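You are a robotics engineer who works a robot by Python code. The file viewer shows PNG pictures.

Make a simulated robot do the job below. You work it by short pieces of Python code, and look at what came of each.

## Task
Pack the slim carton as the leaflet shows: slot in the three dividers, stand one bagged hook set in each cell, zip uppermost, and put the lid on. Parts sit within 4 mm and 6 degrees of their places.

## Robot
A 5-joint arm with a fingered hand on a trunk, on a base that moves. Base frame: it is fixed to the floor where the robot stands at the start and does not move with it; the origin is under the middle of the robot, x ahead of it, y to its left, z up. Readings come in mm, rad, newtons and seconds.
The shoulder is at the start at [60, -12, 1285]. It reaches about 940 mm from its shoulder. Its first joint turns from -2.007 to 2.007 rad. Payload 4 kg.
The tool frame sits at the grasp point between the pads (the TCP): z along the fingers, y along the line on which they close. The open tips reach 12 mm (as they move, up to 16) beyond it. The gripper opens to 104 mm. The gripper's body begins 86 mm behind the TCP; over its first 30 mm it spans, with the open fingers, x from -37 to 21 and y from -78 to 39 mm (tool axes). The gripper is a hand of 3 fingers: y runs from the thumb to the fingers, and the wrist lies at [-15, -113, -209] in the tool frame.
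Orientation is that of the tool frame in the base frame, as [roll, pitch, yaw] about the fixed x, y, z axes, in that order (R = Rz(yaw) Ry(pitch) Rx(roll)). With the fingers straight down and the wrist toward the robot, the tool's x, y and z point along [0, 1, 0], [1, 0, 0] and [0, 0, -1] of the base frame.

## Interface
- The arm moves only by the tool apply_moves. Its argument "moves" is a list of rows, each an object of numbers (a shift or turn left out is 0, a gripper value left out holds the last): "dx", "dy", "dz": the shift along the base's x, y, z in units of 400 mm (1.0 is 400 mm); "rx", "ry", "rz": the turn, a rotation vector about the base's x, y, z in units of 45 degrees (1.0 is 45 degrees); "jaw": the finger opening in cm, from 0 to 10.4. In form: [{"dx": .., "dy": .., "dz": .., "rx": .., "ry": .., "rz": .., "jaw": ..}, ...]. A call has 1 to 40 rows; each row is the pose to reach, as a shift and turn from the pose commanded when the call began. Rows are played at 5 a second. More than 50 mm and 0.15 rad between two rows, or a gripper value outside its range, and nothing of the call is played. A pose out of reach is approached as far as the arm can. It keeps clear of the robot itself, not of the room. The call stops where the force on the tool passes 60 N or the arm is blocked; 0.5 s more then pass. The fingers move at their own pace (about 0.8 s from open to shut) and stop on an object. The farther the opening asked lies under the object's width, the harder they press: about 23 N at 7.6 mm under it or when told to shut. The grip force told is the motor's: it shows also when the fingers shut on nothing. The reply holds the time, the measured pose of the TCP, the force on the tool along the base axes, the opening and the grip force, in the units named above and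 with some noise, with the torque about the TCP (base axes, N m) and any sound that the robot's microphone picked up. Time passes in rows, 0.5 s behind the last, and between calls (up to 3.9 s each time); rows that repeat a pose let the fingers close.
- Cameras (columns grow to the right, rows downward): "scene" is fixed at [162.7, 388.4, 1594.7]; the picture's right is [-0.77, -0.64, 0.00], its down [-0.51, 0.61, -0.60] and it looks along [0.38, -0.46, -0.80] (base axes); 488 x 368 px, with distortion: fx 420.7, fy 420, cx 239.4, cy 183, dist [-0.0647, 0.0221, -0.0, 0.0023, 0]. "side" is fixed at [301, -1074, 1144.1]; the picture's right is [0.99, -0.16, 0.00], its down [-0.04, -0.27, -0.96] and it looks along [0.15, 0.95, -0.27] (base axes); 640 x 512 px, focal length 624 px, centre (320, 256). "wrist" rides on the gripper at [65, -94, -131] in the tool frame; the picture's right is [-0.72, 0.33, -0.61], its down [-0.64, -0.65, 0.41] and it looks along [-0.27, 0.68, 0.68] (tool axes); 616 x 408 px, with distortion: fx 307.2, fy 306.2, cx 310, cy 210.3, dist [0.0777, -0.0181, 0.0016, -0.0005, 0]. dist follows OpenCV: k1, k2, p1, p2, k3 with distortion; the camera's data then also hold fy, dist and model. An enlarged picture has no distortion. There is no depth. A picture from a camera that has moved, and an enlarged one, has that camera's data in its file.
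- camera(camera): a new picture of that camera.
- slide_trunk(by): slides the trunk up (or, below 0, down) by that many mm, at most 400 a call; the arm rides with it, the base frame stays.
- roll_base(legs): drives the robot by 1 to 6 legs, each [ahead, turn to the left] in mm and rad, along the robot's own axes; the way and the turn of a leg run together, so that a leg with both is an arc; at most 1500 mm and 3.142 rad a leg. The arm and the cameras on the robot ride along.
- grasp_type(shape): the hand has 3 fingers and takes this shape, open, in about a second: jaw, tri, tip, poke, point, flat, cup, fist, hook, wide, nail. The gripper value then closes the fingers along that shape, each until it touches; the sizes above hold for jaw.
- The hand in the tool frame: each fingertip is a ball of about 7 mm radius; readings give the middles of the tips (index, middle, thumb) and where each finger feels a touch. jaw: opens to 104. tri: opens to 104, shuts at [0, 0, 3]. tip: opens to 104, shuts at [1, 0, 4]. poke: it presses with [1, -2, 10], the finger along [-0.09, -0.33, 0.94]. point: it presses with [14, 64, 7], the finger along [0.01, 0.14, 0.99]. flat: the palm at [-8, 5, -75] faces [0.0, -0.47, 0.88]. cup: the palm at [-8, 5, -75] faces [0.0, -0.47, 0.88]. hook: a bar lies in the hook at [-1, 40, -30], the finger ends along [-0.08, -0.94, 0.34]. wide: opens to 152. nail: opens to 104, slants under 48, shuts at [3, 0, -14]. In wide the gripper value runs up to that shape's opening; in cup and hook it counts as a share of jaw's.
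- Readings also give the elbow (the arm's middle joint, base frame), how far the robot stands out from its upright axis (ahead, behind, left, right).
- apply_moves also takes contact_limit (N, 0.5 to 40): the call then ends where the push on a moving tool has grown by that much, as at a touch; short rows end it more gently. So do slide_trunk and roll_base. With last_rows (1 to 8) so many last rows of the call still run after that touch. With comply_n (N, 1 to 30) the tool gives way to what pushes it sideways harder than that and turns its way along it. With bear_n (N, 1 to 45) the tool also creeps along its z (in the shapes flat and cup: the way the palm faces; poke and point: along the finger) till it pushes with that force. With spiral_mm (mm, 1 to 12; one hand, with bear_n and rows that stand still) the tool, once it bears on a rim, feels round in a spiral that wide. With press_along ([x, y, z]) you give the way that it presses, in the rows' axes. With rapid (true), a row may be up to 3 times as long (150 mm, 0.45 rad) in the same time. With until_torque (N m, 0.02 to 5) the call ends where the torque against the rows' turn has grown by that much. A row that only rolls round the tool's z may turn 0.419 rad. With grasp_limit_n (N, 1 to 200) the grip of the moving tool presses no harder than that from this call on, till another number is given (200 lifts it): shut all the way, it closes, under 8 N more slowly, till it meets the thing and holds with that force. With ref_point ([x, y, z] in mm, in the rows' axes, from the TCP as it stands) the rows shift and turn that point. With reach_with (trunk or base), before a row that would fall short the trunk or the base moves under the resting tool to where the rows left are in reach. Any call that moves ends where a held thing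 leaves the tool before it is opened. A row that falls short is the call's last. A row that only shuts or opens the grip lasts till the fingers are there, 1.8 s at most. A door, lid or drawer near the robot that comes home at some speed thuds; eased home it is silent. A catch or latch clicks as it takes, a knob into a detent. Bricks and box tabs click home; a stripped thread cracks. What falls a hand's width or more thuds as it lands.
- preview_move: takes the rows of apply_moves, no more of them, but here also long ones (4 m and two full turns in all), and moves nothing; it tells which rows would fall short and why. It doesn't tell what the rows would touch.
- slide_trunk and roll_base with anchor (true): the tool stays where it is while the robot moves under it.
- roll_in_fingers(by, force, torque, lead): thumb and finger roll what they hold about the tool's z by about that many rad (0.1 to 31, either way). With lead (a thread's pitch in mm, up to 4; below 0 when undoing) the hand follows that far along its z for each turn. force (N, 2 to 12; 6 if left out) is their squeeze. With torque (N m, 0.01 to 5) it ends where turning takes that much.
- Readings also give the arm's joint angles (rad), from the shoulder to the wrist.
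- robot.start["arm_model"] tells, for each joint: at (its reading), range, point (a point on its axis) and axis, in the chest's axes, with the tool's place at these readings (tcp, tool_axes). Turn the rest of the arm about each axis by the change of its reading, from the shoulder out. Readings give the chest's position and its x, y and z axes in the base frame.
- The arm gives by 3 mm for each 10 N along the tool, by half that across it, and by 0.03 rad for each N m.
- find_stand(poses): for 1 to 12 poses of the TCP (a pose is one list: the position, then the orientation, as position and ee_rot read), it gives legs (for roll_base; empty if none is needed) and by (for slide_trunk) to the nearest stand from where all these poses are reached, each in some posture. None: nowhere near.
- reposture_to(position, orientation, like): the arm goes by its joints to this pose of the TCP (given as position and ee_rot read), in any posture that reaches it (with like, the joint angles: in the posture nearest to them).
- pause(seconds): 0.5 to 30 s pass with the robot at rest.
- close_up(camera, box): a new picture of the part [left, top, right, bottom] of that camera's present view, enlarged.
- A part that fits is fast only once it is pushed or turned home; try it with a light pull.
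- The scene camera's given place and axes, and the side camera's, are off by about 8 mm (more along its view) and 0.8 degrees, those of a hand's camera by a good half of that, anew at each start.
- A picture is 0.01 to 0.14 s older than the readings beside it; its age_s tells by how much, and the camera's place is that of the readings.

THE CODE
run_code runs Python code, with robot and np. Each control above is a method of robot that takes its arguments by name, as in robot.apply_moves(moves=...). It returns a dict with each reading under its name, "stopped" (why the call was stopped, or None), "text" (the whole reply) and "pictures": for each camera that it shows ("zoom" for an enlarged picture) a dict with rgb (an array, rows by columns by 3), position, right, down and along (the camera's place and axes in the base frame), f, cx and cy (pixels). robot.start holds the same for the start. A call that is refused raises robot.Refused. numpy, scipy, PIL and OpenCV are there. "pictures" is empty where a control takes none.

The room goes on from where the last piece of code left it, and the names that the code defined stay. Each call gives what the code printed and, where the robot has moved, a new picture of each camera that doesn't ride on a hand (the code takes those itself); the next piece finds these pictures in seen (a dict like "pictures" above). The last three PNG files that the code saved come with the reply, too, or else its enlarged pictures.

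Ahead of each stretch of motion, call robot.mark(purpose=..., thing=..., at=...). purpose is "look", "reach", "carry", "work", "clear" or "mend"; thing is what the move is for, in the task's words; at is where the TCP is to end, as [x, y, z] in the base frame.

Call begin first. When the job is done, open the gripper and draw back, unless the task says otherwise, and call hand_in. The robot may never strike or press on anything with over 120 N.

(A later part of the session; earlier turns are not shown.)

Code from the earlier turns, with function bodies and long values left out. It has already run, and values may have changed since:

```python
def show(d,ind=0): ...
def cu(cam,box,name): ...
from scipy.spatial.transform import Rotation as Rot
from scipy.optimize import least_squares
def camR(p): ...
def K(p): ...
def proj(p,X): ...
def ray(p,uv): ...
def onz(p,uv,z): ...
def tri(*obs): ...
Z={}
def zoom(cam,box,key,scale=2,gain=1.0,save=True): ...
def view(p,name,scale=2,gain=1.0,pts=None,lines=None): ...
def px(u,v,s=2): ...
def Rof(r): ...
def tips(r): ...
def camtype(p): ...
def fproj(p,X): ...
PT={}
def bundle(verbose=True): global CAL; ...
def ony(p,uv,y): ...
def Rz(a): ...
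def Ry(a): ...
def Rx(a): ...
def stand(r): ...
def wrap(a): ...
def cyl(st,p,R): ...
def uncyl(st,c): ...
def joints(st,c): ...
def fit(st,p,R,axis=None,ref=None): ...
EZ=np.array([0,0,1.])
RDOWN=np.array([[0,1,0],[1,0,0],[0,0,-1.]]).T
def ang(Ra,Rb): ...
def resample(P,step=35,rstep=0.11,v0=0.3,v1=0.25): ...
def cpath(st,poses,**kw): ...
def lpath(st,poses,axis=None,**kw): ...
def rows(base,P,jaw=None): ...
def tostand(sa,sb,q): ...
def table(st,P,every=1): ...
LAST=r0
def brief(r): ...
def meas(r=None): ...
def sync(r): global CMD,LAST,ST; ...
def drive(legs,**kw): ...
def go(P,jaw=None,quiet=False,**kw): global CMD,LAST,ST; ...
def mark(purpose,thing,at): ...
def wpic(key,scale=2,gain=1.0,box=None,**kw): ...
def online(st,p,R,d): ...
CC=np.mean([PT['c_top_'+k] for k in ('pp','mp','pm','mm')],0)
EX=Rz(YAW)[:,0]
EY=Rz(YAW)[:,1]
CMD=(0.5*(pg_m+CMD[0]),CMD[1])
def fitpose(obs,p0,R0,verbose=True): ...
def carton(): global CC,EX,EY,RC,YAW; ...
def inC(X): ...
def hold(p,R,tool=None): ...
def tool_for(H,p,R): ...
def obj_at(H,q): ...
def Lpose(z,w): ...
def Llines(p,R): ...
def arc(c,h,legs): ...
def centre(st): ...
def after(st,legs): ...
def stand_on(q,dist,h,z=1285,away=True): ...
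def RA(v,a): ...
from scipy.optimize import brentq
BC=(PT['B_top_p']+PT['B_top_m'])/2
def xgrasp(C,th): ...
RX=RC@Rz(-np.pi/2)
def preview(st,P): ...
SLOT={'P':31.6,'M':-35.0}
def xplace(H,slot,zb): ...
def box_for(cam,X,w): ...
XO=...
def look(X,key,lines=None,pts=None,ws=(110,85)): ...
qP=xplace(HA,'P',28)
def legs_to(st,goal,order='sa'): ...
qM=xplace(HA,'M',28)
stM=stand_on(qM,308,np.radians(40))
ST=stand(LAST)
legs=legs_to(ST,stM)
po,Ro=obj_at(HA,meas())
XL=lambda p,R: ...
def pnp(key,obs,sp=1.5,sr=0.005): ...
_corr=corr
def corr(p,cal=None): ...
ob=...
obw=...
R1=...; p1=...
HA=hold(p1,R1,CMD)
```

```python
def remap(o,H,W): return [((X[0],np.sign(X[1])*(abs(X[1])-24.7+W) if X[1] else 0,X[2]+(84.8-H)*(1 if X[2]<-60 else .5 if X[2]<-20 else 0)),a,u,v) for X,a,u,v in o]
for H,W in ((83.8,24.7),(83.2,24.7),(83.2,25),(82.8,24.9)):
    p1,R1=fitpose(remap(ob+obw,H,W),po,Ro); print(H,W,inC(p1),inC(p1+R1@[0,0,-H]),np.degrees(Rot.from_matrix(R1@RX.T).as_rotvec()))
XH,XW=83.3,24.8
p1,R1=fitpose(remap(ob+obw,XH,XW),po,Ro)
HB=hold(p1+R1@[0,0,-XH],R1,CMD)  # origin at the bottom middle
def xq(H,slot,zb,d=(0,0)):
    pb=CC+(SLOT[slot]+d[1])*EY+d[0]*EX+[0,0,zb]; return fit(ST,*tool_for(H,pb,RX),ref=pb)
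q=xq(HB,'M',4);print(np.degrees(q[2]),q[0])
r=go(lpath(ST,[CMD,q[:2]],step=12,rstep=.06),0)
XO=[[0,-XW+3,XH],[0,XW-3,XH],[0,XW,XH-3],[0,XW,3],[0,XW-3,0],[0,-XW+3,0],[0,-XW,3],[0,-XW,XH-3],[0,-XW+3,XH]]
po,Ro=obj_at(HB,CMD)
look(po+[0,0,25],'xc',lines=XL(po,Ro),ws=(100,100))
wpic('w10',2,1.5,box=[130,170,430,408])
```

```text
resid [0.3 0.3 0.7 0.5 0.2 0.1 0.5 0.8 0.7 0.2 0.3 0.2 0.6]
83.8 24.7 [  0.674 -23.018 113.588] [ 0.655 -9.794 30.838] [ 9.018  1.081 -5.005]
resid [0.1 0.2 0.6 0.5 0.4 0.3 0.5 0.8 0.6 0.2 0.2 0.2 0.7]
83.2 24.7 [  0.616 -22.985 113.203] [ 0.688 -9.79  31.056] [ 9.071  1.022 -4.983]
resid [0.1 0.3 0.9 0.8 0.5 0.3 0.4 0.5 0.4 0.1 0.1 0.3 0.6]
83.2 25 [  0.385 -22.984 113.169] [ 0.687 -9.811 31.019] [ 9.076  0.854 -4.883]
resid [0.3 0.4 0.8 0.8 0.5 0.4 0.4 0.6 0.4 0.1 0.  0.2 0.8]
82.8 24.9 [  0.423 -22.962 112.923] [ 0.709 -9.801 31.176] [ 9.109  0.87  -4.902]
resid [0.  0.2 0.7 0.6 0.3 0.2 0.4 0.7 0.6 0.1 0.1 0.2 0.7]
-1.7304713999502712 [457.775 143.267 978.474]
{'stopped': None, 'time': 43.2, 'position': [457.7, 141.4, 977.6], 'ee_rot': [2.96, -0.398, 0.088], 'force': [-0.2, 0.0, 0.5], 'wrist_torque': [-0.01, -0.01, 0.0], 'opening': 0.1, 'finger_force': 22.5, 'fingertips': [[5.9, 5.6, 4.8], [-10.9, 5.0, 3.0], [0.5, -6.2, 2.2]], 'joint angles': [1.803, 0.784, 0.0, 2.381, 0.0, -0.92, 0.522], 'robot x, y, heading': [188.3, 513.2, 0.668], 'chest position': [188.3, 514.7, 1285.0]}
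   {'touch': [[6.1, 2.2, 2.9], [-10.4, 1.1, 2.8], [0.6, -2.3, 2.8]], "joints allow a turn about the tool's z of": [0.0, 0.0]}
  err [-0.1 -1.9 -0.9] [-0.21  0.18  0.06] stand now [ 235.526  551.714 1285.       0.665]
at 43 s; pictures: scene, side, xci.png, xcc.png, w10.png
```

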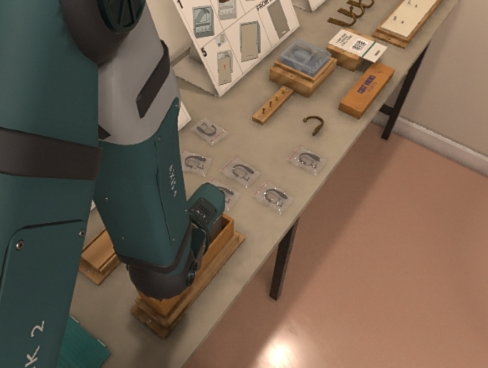

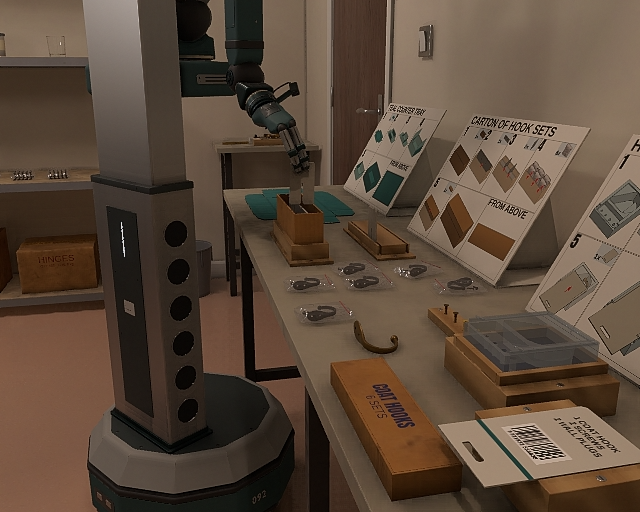

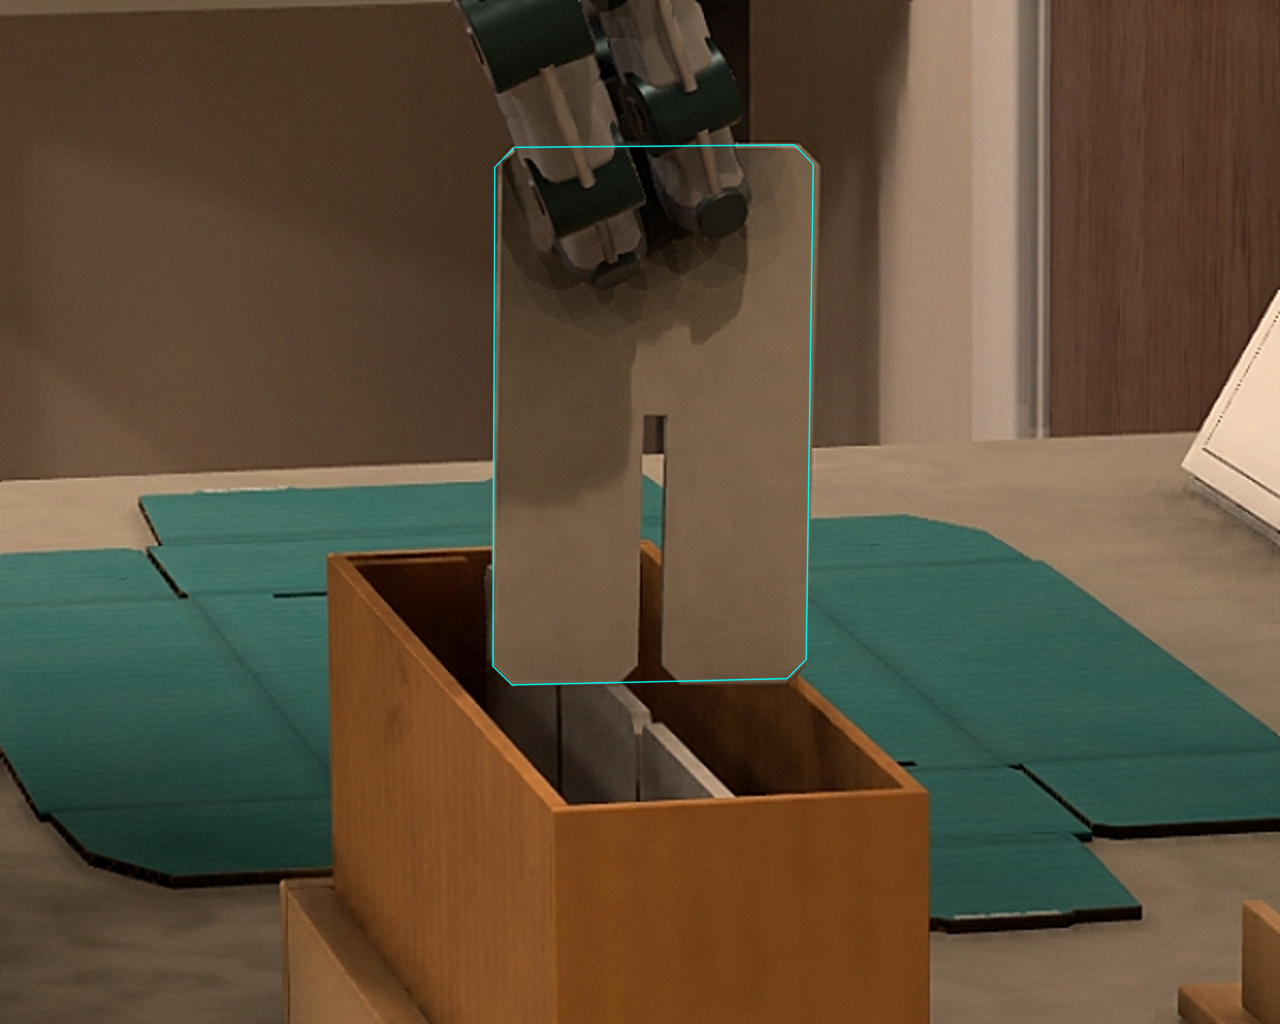

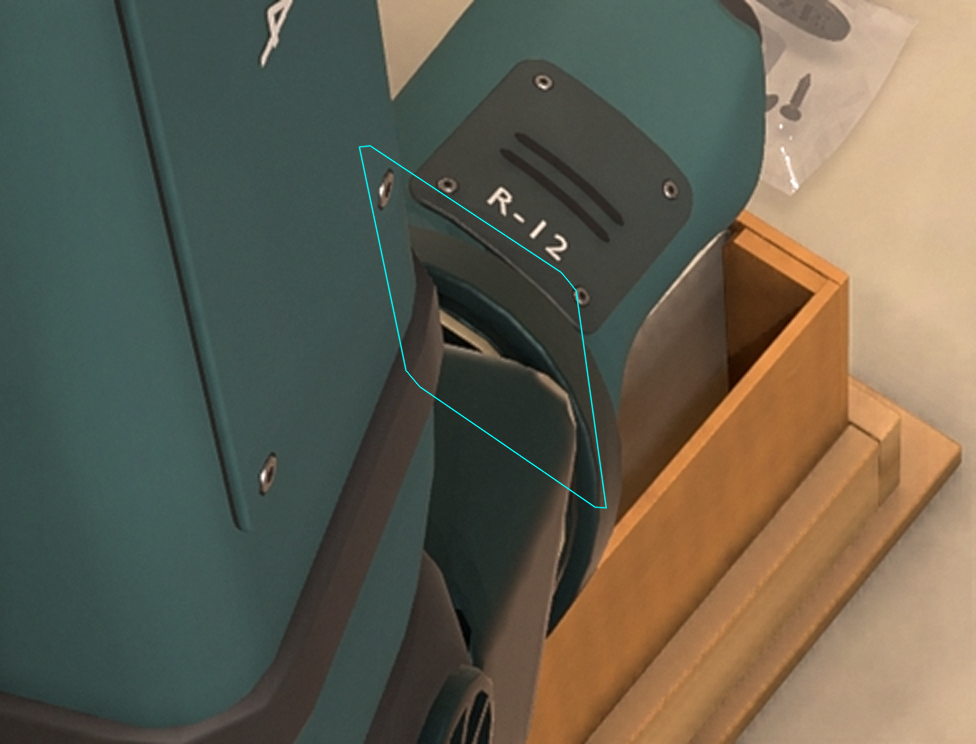

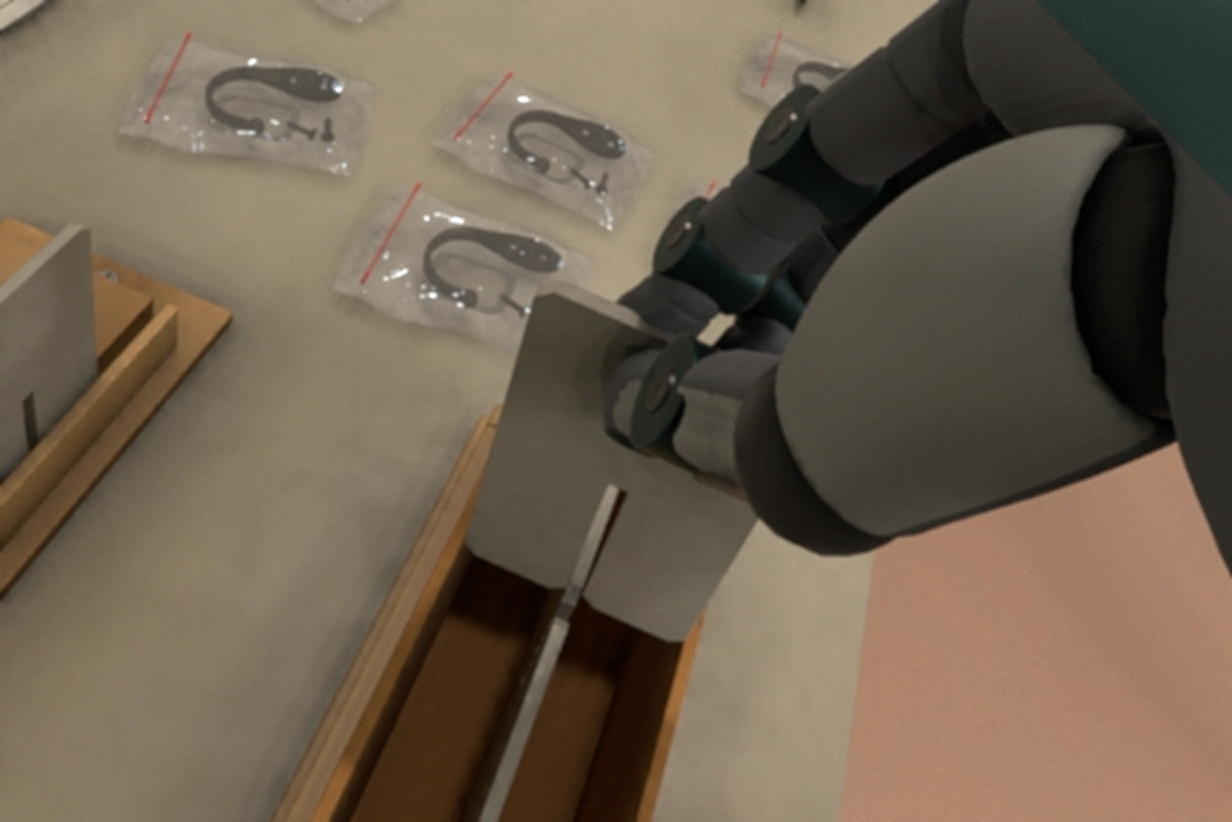

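```python
pnp('w10',[('b1_zp',364,282),('b1_zm',419,184),('b5_zp',149,122),('b5_zm',189,35),('b3_zp',457,137),('b3_zm',512,73),('r_base_mm',232,314),('B_top_m',77,226),('b4_zp',764,86),('b4_zm',780,33)])
ob=[((1.5,21.8,XH),'xci',801,146),((1.5,24.8,XH-3),'xci',819,165),((1.5,24.8,3),'xci',808,661),((1.5,21.8,0),'xci',789,680),((1.5,-24.8,3),'xci',495,667),((1.5,-21.8,0),'xci',514,686),((1.5,0,XH/2),'xci',655,415),
((-1.5,24.8,3),'w10p',466,543),((-1.5,21.8,0),'w10p',474,555),((-1.5,-21.8,0),'w10p',667,641),((-1.5,-24.8,3),'w10p',684,641),((-1.5,0,XH/2),'w10p',618,488),((0,21.8,XH),'w10p',558,286)]
p1,R1=fitpose(ob,po,Ro);print(inC(p1),inC(p1+R1@[0,0,XH/2]),np.degrees(Rot.from_matrix(R1@RX.T).as_rotvec()))
print('mouth near edge',inC(tri((Z['w10p'],px(561,620)),(corr(Z['xci']),px(640,710)))[0]),'far',inC(tri((Z['w10p'],px(572,590)),(corr(Z['xci']),px(656,724)))[0]))
```

```text
pnp [0.8 0.2 0.6] [-0.   -0.16 -0.07] [0.4 0.2 0.6 0.3 0.8 0.2 0.8 0.4 0.3 0.6]
resid [0.1 0.2 0.1 0.1 0.3 0.4 0.3 0.9 0.2 0.2 0.3 0.3 0.3]
[  0.109 -34.638   4.057] [  1.269 -34.533  45.691] [-0.292  1.576 -2.181]
mouth near edge [ -0.39  -30.829  -1.426] far [  0.113 -38.265  -2.207]
at 43 s; pictures: none, as the robot has not moved
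```

```python
HB=hold(p1,R1,CMD); SLOT['M']=-34.6
def xins(H,slot,zs):
    P=[]
    for z in zs:
        pb=CC+SLOT[slot]*EY+[0,0,z]; P.append(fit(ST,*tool_for(H,pb,RX),axis=EZ,ref=pb))
    print('yaw left',np.degrees(P[-1][2])); return [q[:2] for q in P]
r=go(xins(HB,'M',[1,-3,-8,-13,-18,-23,-28,-33,-38,-43,-48,-53,-58,-63]),0,contact_limit=6)
if not r['stopped']:
    p0,R0=CMD
    mark('clear','first cross divider',p0+[0,0,45])
    P=[(p0,R0)]+lpath(ST,[CMD,(p0+[0,0,45],R0)],step=18)
    r=go(P,[10,12]+[16]*(len(P)-2))
zoom('side',[260,160,340,235],'a',2,1.8)
wpic('w11',2,1.5,box=[130,170,430,408])
```

```text
yaw left -3.764273682245721
{'stopped': None, 'time': 46.5, 'position': [456.4, 142.8, 911.4], 'ee_rot': [2.963, -0.426, 0.063], 'force': [-0.1, 0.2, -0.5], 'wrist_torque': [0.02, -0.02, 0.0], 'opening': 0.1, 'finger_force': 23.7, 'fingertips': [[5.9, 5.6, 4.8], [-10.9, 5.0, 3.0], [0.5, -6.2, 2.2]], 'joint angles': [1.808, 1.019, 0.0, 2.269, 0.0, -1.051, 0.553], 'robot x, y, heading': [188.5, 513.4, 0.668], 'chest position': [188.3, 515.1, 1285.0]}
   {'touch': [[5.7, 1.4, 2.9], [-10.8, 0.4, 3.1], [0.1, -1.7, 3.2]], "joints allow a turn about the tool's z of": [0.0, 0.0]}
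  err [ 0.8 -0.2 -0. ] [-0.17  0.18  0.27] stand now [ 235.526  552.114 1285.       0.665]
{'stopped': None, 'time': 48.6, 'position': [456.0, 142.3, 957.0], 'ee_rot': [2.961, -0.426, 0.064], 'force': [-0.5, -0.1, 0.3], 'wrist_torque': [-0.03, -0.01, -0.01], 'opening': 17.7, 'finger_force': 0.0, 'fingertips': [[5.4, 15.0, 4.4], [-11.2, 14.8, 4.2], [0.1, -16.9, 1.7]], 'joint angles': [1.81, 0.867, 0.0, 2.351, 0.0, -0.983, 0.552], 'robot x, y, heading': [188.5, 513.4, 0.668], 'chest position': [188.3, 515.1, 1285.0]}
   {"joints allow a turn about the tool's z of": [0.0, 0.0]}
  err [ 0.4 -0.7  0.6] [-0.28  0.17  0.28] stand now [ 235.526  552.114 1285.       0.665]
at 49 s; pictures: scene, side, a.png, w11.png
```

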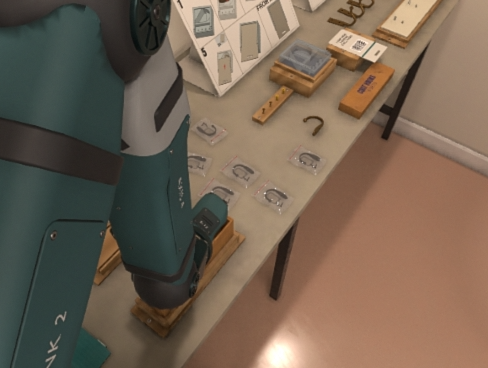

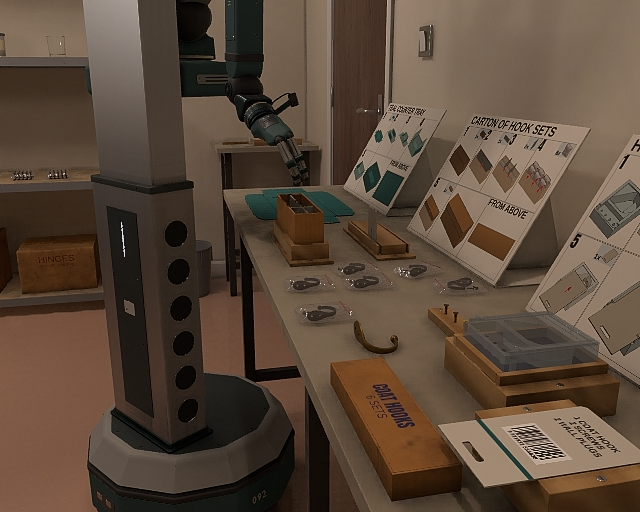

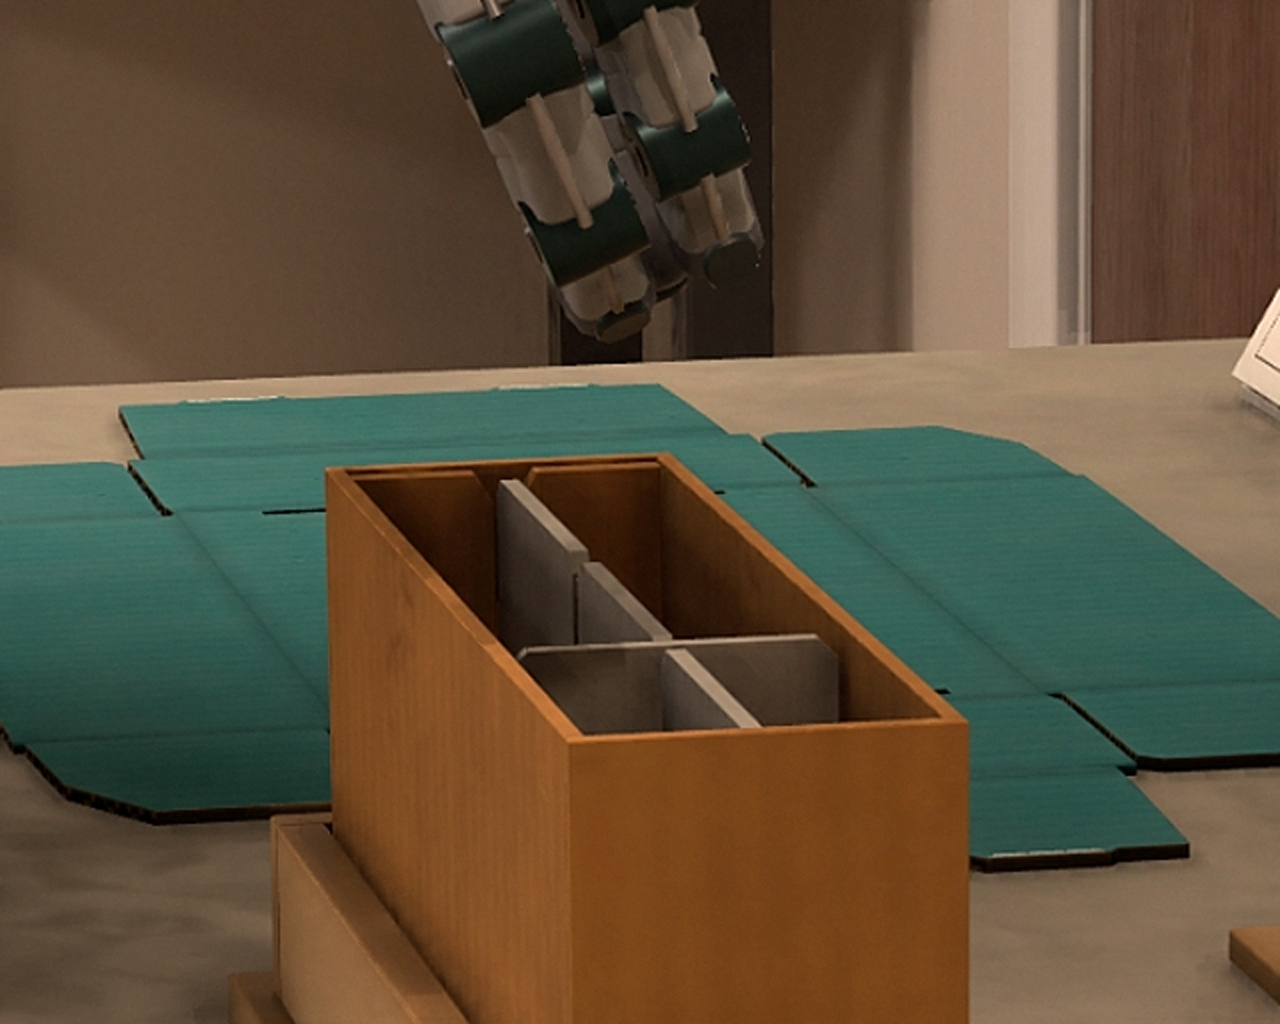

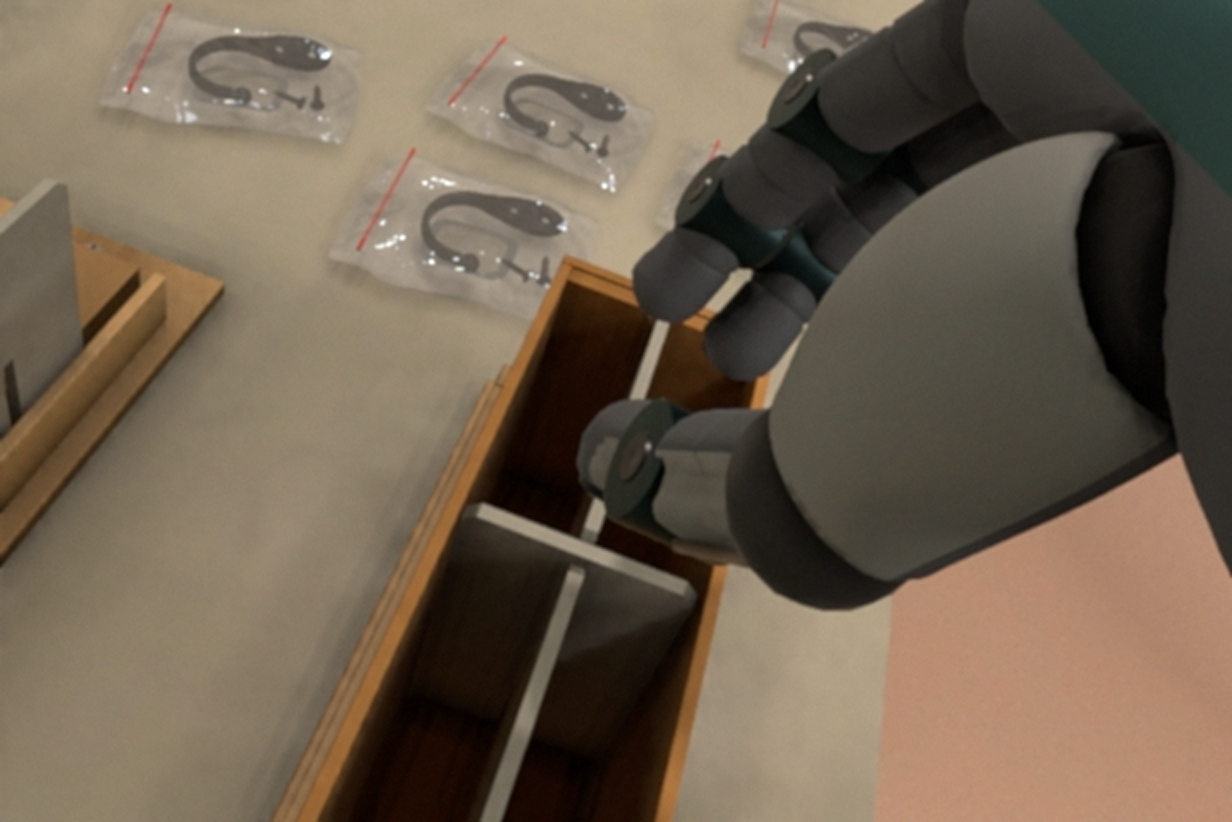

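```python
CC=CC+1.0*EX
def xgrasp(C,th):
    R=RA(EX,th)@RC@RDOWN; return C+[0,0,-9.0]-R@np.array([0.3,-1.0,3.0]),R
qB=xgrasp(BC,np.radians(30.5)); ST=stand(LAST)
dist=brentq(lambda d:stand_on(qB,d,np.pi/2)[0]-35,200,900); stB=stand_on(qB,dist,np.pi/2)
legs=legs_to(ST,stB,'as'); print(dist,stB,legs,joints(stB,cyl(stB,*qB)[0]))
mark('reach','second cross divider',qB[0])
r=drive(legs)
th=brentq(lambda t:cyl(ST,*xgrasp(BC,t))[1],0.1,0.9);qB=xgrasp(BC,th);print(np.degrees(th),qB[0])
pre=fit(ST,qB[0]+[0,0,30],qB[1],axis=EX)[:2]
c0=cyl(ST,*CMD)[0];c2=cyl(ST,*pre)[0];c1=c0+0.8*(c2-c0);c1[2]=c2[2]+40
P=cpath(ST,[CMD,c1,pre],step=42);table(ST,P,3)
r=go(P,list(np.linspace(18,26,len(P))))
zoom('side',[340,160,420,250],'d14',save=False);view(corr(Z['d14']),'d14',2,1.8,pts=tips(r))
zoom('scene',[125,195,245,315],'s14',2,1.3)
wpic('w7',2,1.2,pts=[PT[k] for k in PT if k[0] in 'Br'])
```

```text
588.3799572652181 [  35.    -361.456 1285.       1.571] [[np.float64(-362.534018766201), np.float64(0.9060345944592569)], [np.float64(-621.6279025096611), 0]] [ 0.904  1.379  1.099 -0.147  0.775]
{'stopped': None, 'time': 54.5, 'position': [494.8, -434.6, 956.5], 'ee_rot': [2.963, -0.425, 0.958], 'force': [0.0, 0.0, 0.3], 'wrist_torque': [0.02, 0.01, 0.01], 'opening': 17.7, 'finger_force': 0.1, 'fingertips': [[5.4, 15.0, 4.4], [-11.2, 14.8, 4.2], [0.1, -16.9, 1.7]], 'joint angles': [1.808, 0.869, 0.0, 2.353, 0.0, -0.984, 0.552], 'robot x, y, heading': [38.8, -416.6, 1.564], 'chest position': [37.9, -413.5, 1284.8]}
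stand [  38.446 -353.5   1284.782    1.562] [286.0, 286.0, 326.0, 489.0]
30.110067804662137 [601.739 129.705 884.408]
[ 508. -420.  957.] W [ 334. -416. 1120.] [ 1.77  0.86  2.33 -0.95  0.56]
[ 571. -329.  959.] W [ 402. -359. 1125.] [ 1.58  0.88  2.15 -0.76  0.61]
[ 615. -215.  959.] W [ 458. -277. 1127.] [ 1.38  0.93  1.94 -0.58  0.65]
[633. -94. 958.] W [ 492. -183. 1128.] [ 1.2   1.    1.72 -0.42  0.7 ]
[626.  28. 952.] W [ 504.  -83. 1124.] [ 1.04  1.1   1.49 -0.27  0.74]
[606. 117. 920.] W [ 499.   -8. 1093.] [ 0.92  1.25  1.25 -0.17  0.76]
[602. 130. 914.] W [ 497.    4. 1088.] [ 0.9   1.28  1.21 -0.15  0.77]
{'stopped': None, 'time': 58.5, 'position': [600.5, 130.4, 914.5], 'ee_rot': [-3.137, -0.524, 1.641], 'force': [-0.3, -0.2, -0.1], 'wrist_torque': [-0.02, 0.01, -0.02], 'opening': 24.7, 'finger_force': 0.1, 'fingertips': [[6.2, 19.9, 3.8], [-11.6, 19.6, 4.2], [-0.2, -21.1, 3.1]], 'joint angles': [0.901, 1.278, 0.0, 1.211, 0.0, -0.152, 0.766], 'robot x, y, heading': [38.8, -416.6, 1.564], 'chest position': [37.9, -413.9, 1284.8]}
   {"joints allow a turn about the tool's z of": [0.0, 0.0]}
  err [-1.2  0.7  0.1] [-0.1   0.22 -0.09] stand now [  38.416 -353.9   1284.806    1.562]
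at 59 s; pictures: scene, side, d14.png, s14.png, w7.png
```

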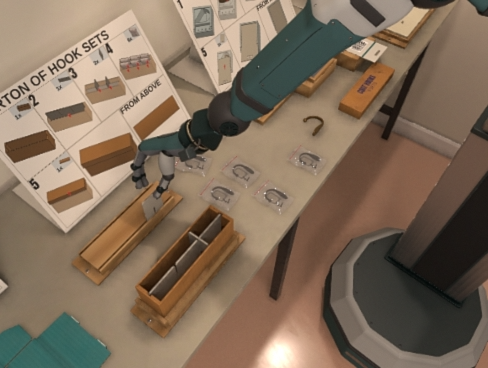

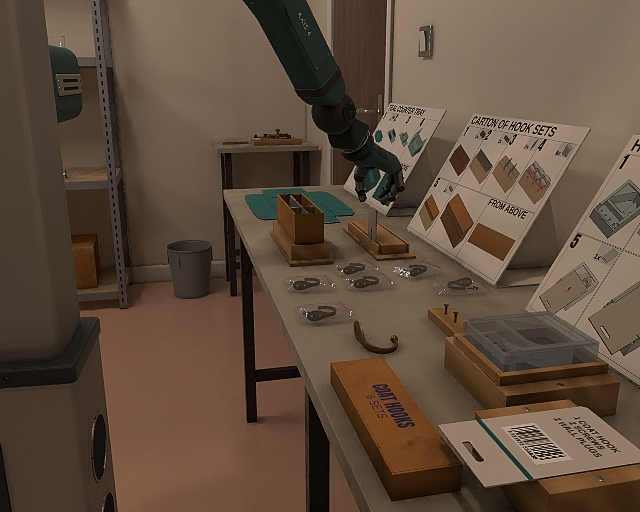

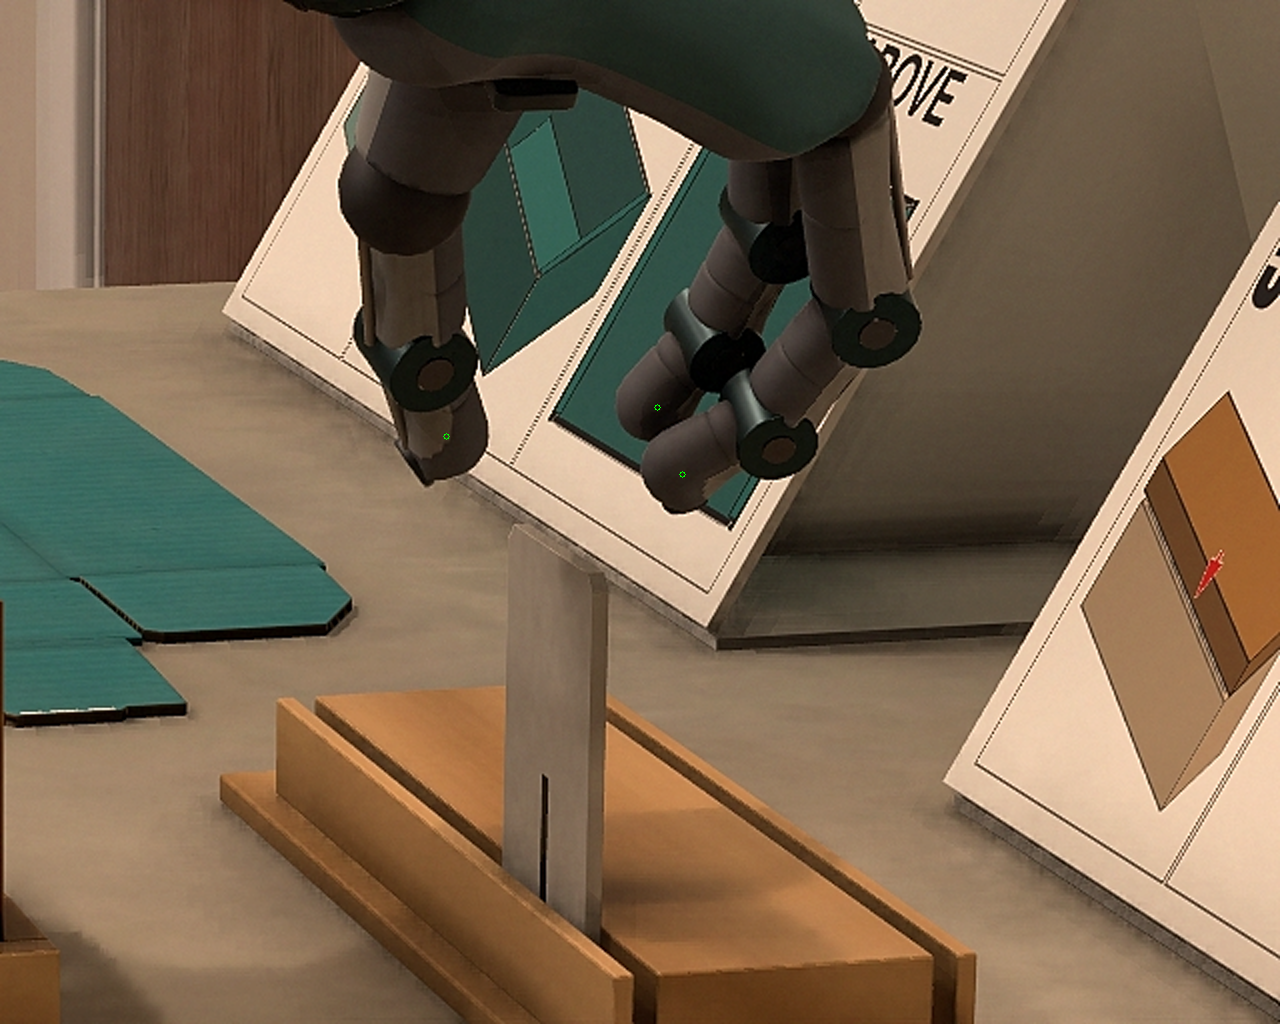

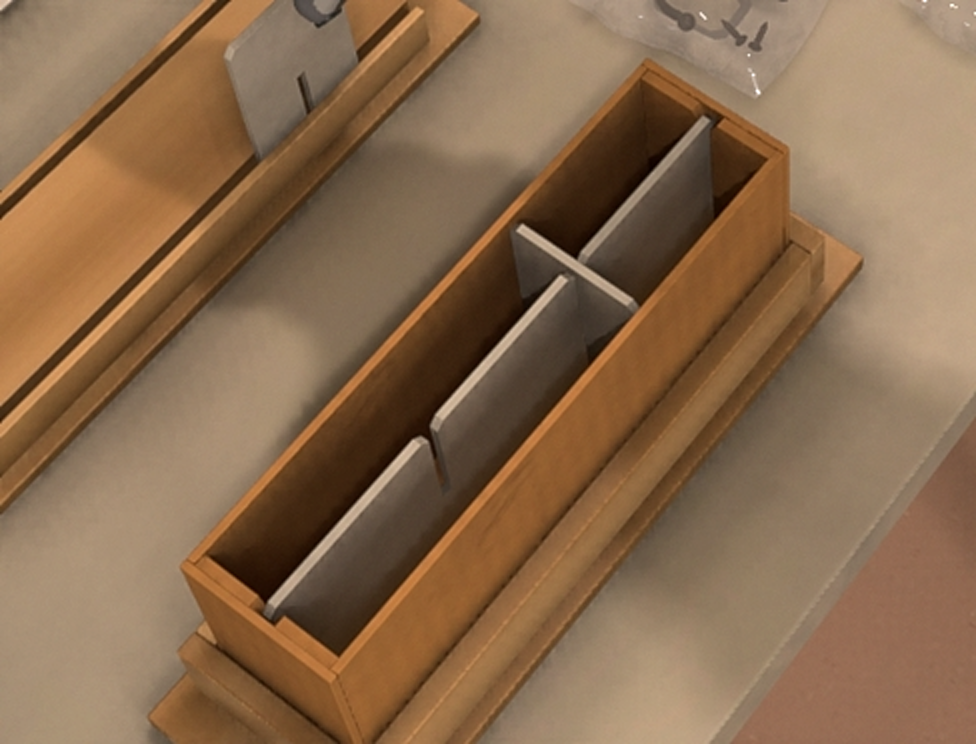

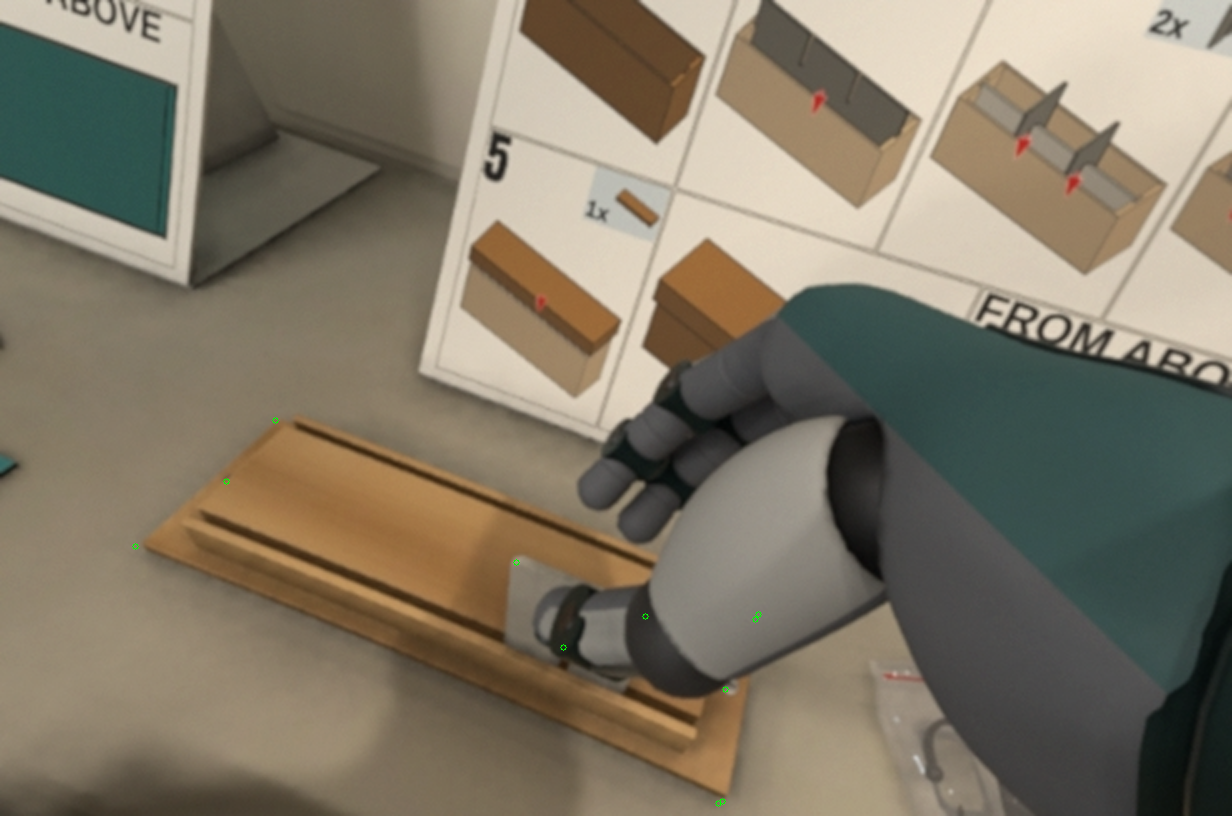

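```python
c=corr(Z['s14']);a=inC(onz(c,px(522,226),CC[2]-1.8));b=inC(onz(c,px(633,302),CC[2]-1.8));print(a,b,np.degrees(np.arctan2(a[1]-b[1],a[0]-b[0])))
print([inC(onz(c,px(*uv),CC[2])) for uv in ((180,566),(333,683),(647,58),(789,148))])
q=fit(ST,qB[0]+[0.8,0,0],qB[1],axis=EX)[:2]
P=lpath(ST,[CMD,q],axis=EX,step=14);n=len(P)
r=go(P+[P[-1]],[24]*(n-1)+[18,0])
assert len(r.get('touch',[]))==3
H0=hold(BC-[0,0,XH],RC,meas())
Hexp=hold(BC-[0,0,XH],RC@Rot.from_rotvec(np.radians([0,6,4])).as_matrix(),meas())
qP=tool_for(Hexp,CC+SLOT['P']*EY+[0,0,32],RX); stP=stand_on(qP,308,np.radians(45)); print(stP)
mark('carry','second cross divider',qP[0]-[0,0,95])
carry=fit(ST,*tostand(stP,ST,qP))[:2]; print(carry[0])
p0,R0=CMD
c1=cyl(ST,p0+[0,0,105],R0)[0]; c2=cyl(ST,*carry)[0]; c1b=c1+0.12*(c2-c1); c1b[2]=c1[2]
P=cpath(ST,[CMD,(p0+[0,0,45],R0),c1b,carry],step=40)
table(ST,P,3)
r=go(P,0)
po,Ro=obj_at(H0,meas())
look(po+[0,0,45],'xd',lines=XL(po,Ro),ws=(130,85))
wpic('w12',2,1.3,box=[170,200,400,400],lines=XL(po,Ro))
```

```text
[ 21.16  -35.893  -1.8  ] [-22.366 -35.416  -1.8  ] -0.6274489807460645
[array([ 27.854, 104.744,   0.   ]), array([-29.191, 104.538,   0.   ]), array([  27.484, -105.914,    0.   ]), array([ -28.914, -105.609,    0.   ])]
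{'stopped': None, 'time': 61.1, 'position': [601.9, 130.2, 884.6], 'ee_rot': [-3.137, -0.524, 1.641], 'force': [-0.5, 0.2, 0.4], 'wrist_torque': [0.01, 0.01, -0.02], 'opening': 0.1, 'finger_force': 22.7, 'fingertips': [[7.3, 6.0, 3.9], [-11.1, 6.3, 4.5], [-0.2, -5.9, 2.9]], 'joint angles': [0.902, 1.358, 0.0, 1.145, 0.0, -0.166, 0.766], 'robot x, y, heading': [38.8, -416.6, 1.564], 'chest position': [38.1, -413.7, 1284.7]}
   {'touch': [[6.7, 2.1, 3.6], [-10.5, 1.5, 2.2], [-0.3, -0.9, 3.6]], "joints allow a turn about the tool's z of": [0.0, 0.0]}
  err [-0.6  0.5  0.2] [-0.06  0.22 -0.09] stand now [  38.616 -353.7   1284.694    1.562]
[ 173.41   608.438 1285.       0.785]
[ 512.692 -439.324 1005.975]
[603. 130. 902.] W [ 498.    4. 1076.] [ 0.9   1.31  1.18 -0.16  0.77]
[619.  76. 984.] W [ 505.  -43. 1157.] [ 0.97  1.07  1.42 -0.16  0.76]
[638. -41. 994.] W [ 504. -141. 1164.] [ 1.13  0.96  1.65 -0.29  0.75]
[ 635. -161.  998.] W [ 484. -236. 1166.] [ 1.3   0.87  1.86 -0.43  0.74]
[ 608. -277. 1001.] W [ 443. -324. 1167.] [ 1.49  0.8   2.06 -0.57  0.72]
[ 555. -384. 1004.] W [ 382. -397. 1167.] [ 1.69  0.73  2.26 -0.73  0.71]
[ 513. -439. 1006.] W [ 337. -430. 1167.] [ 1.81  0.71  2.37 -0.83  0.7 ]
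{'stopped': None, 'time': 65.9, 'position': [513.3, -440.6, 1005.0], 'ee_rot': [3.025, -0.519, 0.838], 'force': [0.5, -0.1, -0.4], 'wrist_torque': [0.02, -0.01, -0.01], 'opening': 0.1, 'finger_force': 22.7, 'fingertips': [[6.6, 6.0, 3.4], [-9.7, 6.1, 2.4], [-0.2, -5.9, 2.9]], 'joint angles': [1.817, 0.71, 0.0, 2.367, 0.0, -0.827, 0.691], 'robot x, y, heading': [38.7, -416.6, 1.564], 'chest position': [38.0, -413.8, 1284.8]}
   {'touch': [[6.0, 1.8, 4.2], [-9.9, 1.7, 3.1], [0.1, -1.2, 2.9]], "joints allow a turn about the tool's z of": [0.0, 0.0]}
  err [ 0.6 -1.3 -1. ] [-0.26  0.22  0.04] stand now [  38.516 -353.8   1284.8      1.562]
at 66 s; pictures: scene, side, xdi.png, xdc.png, w12.png
```

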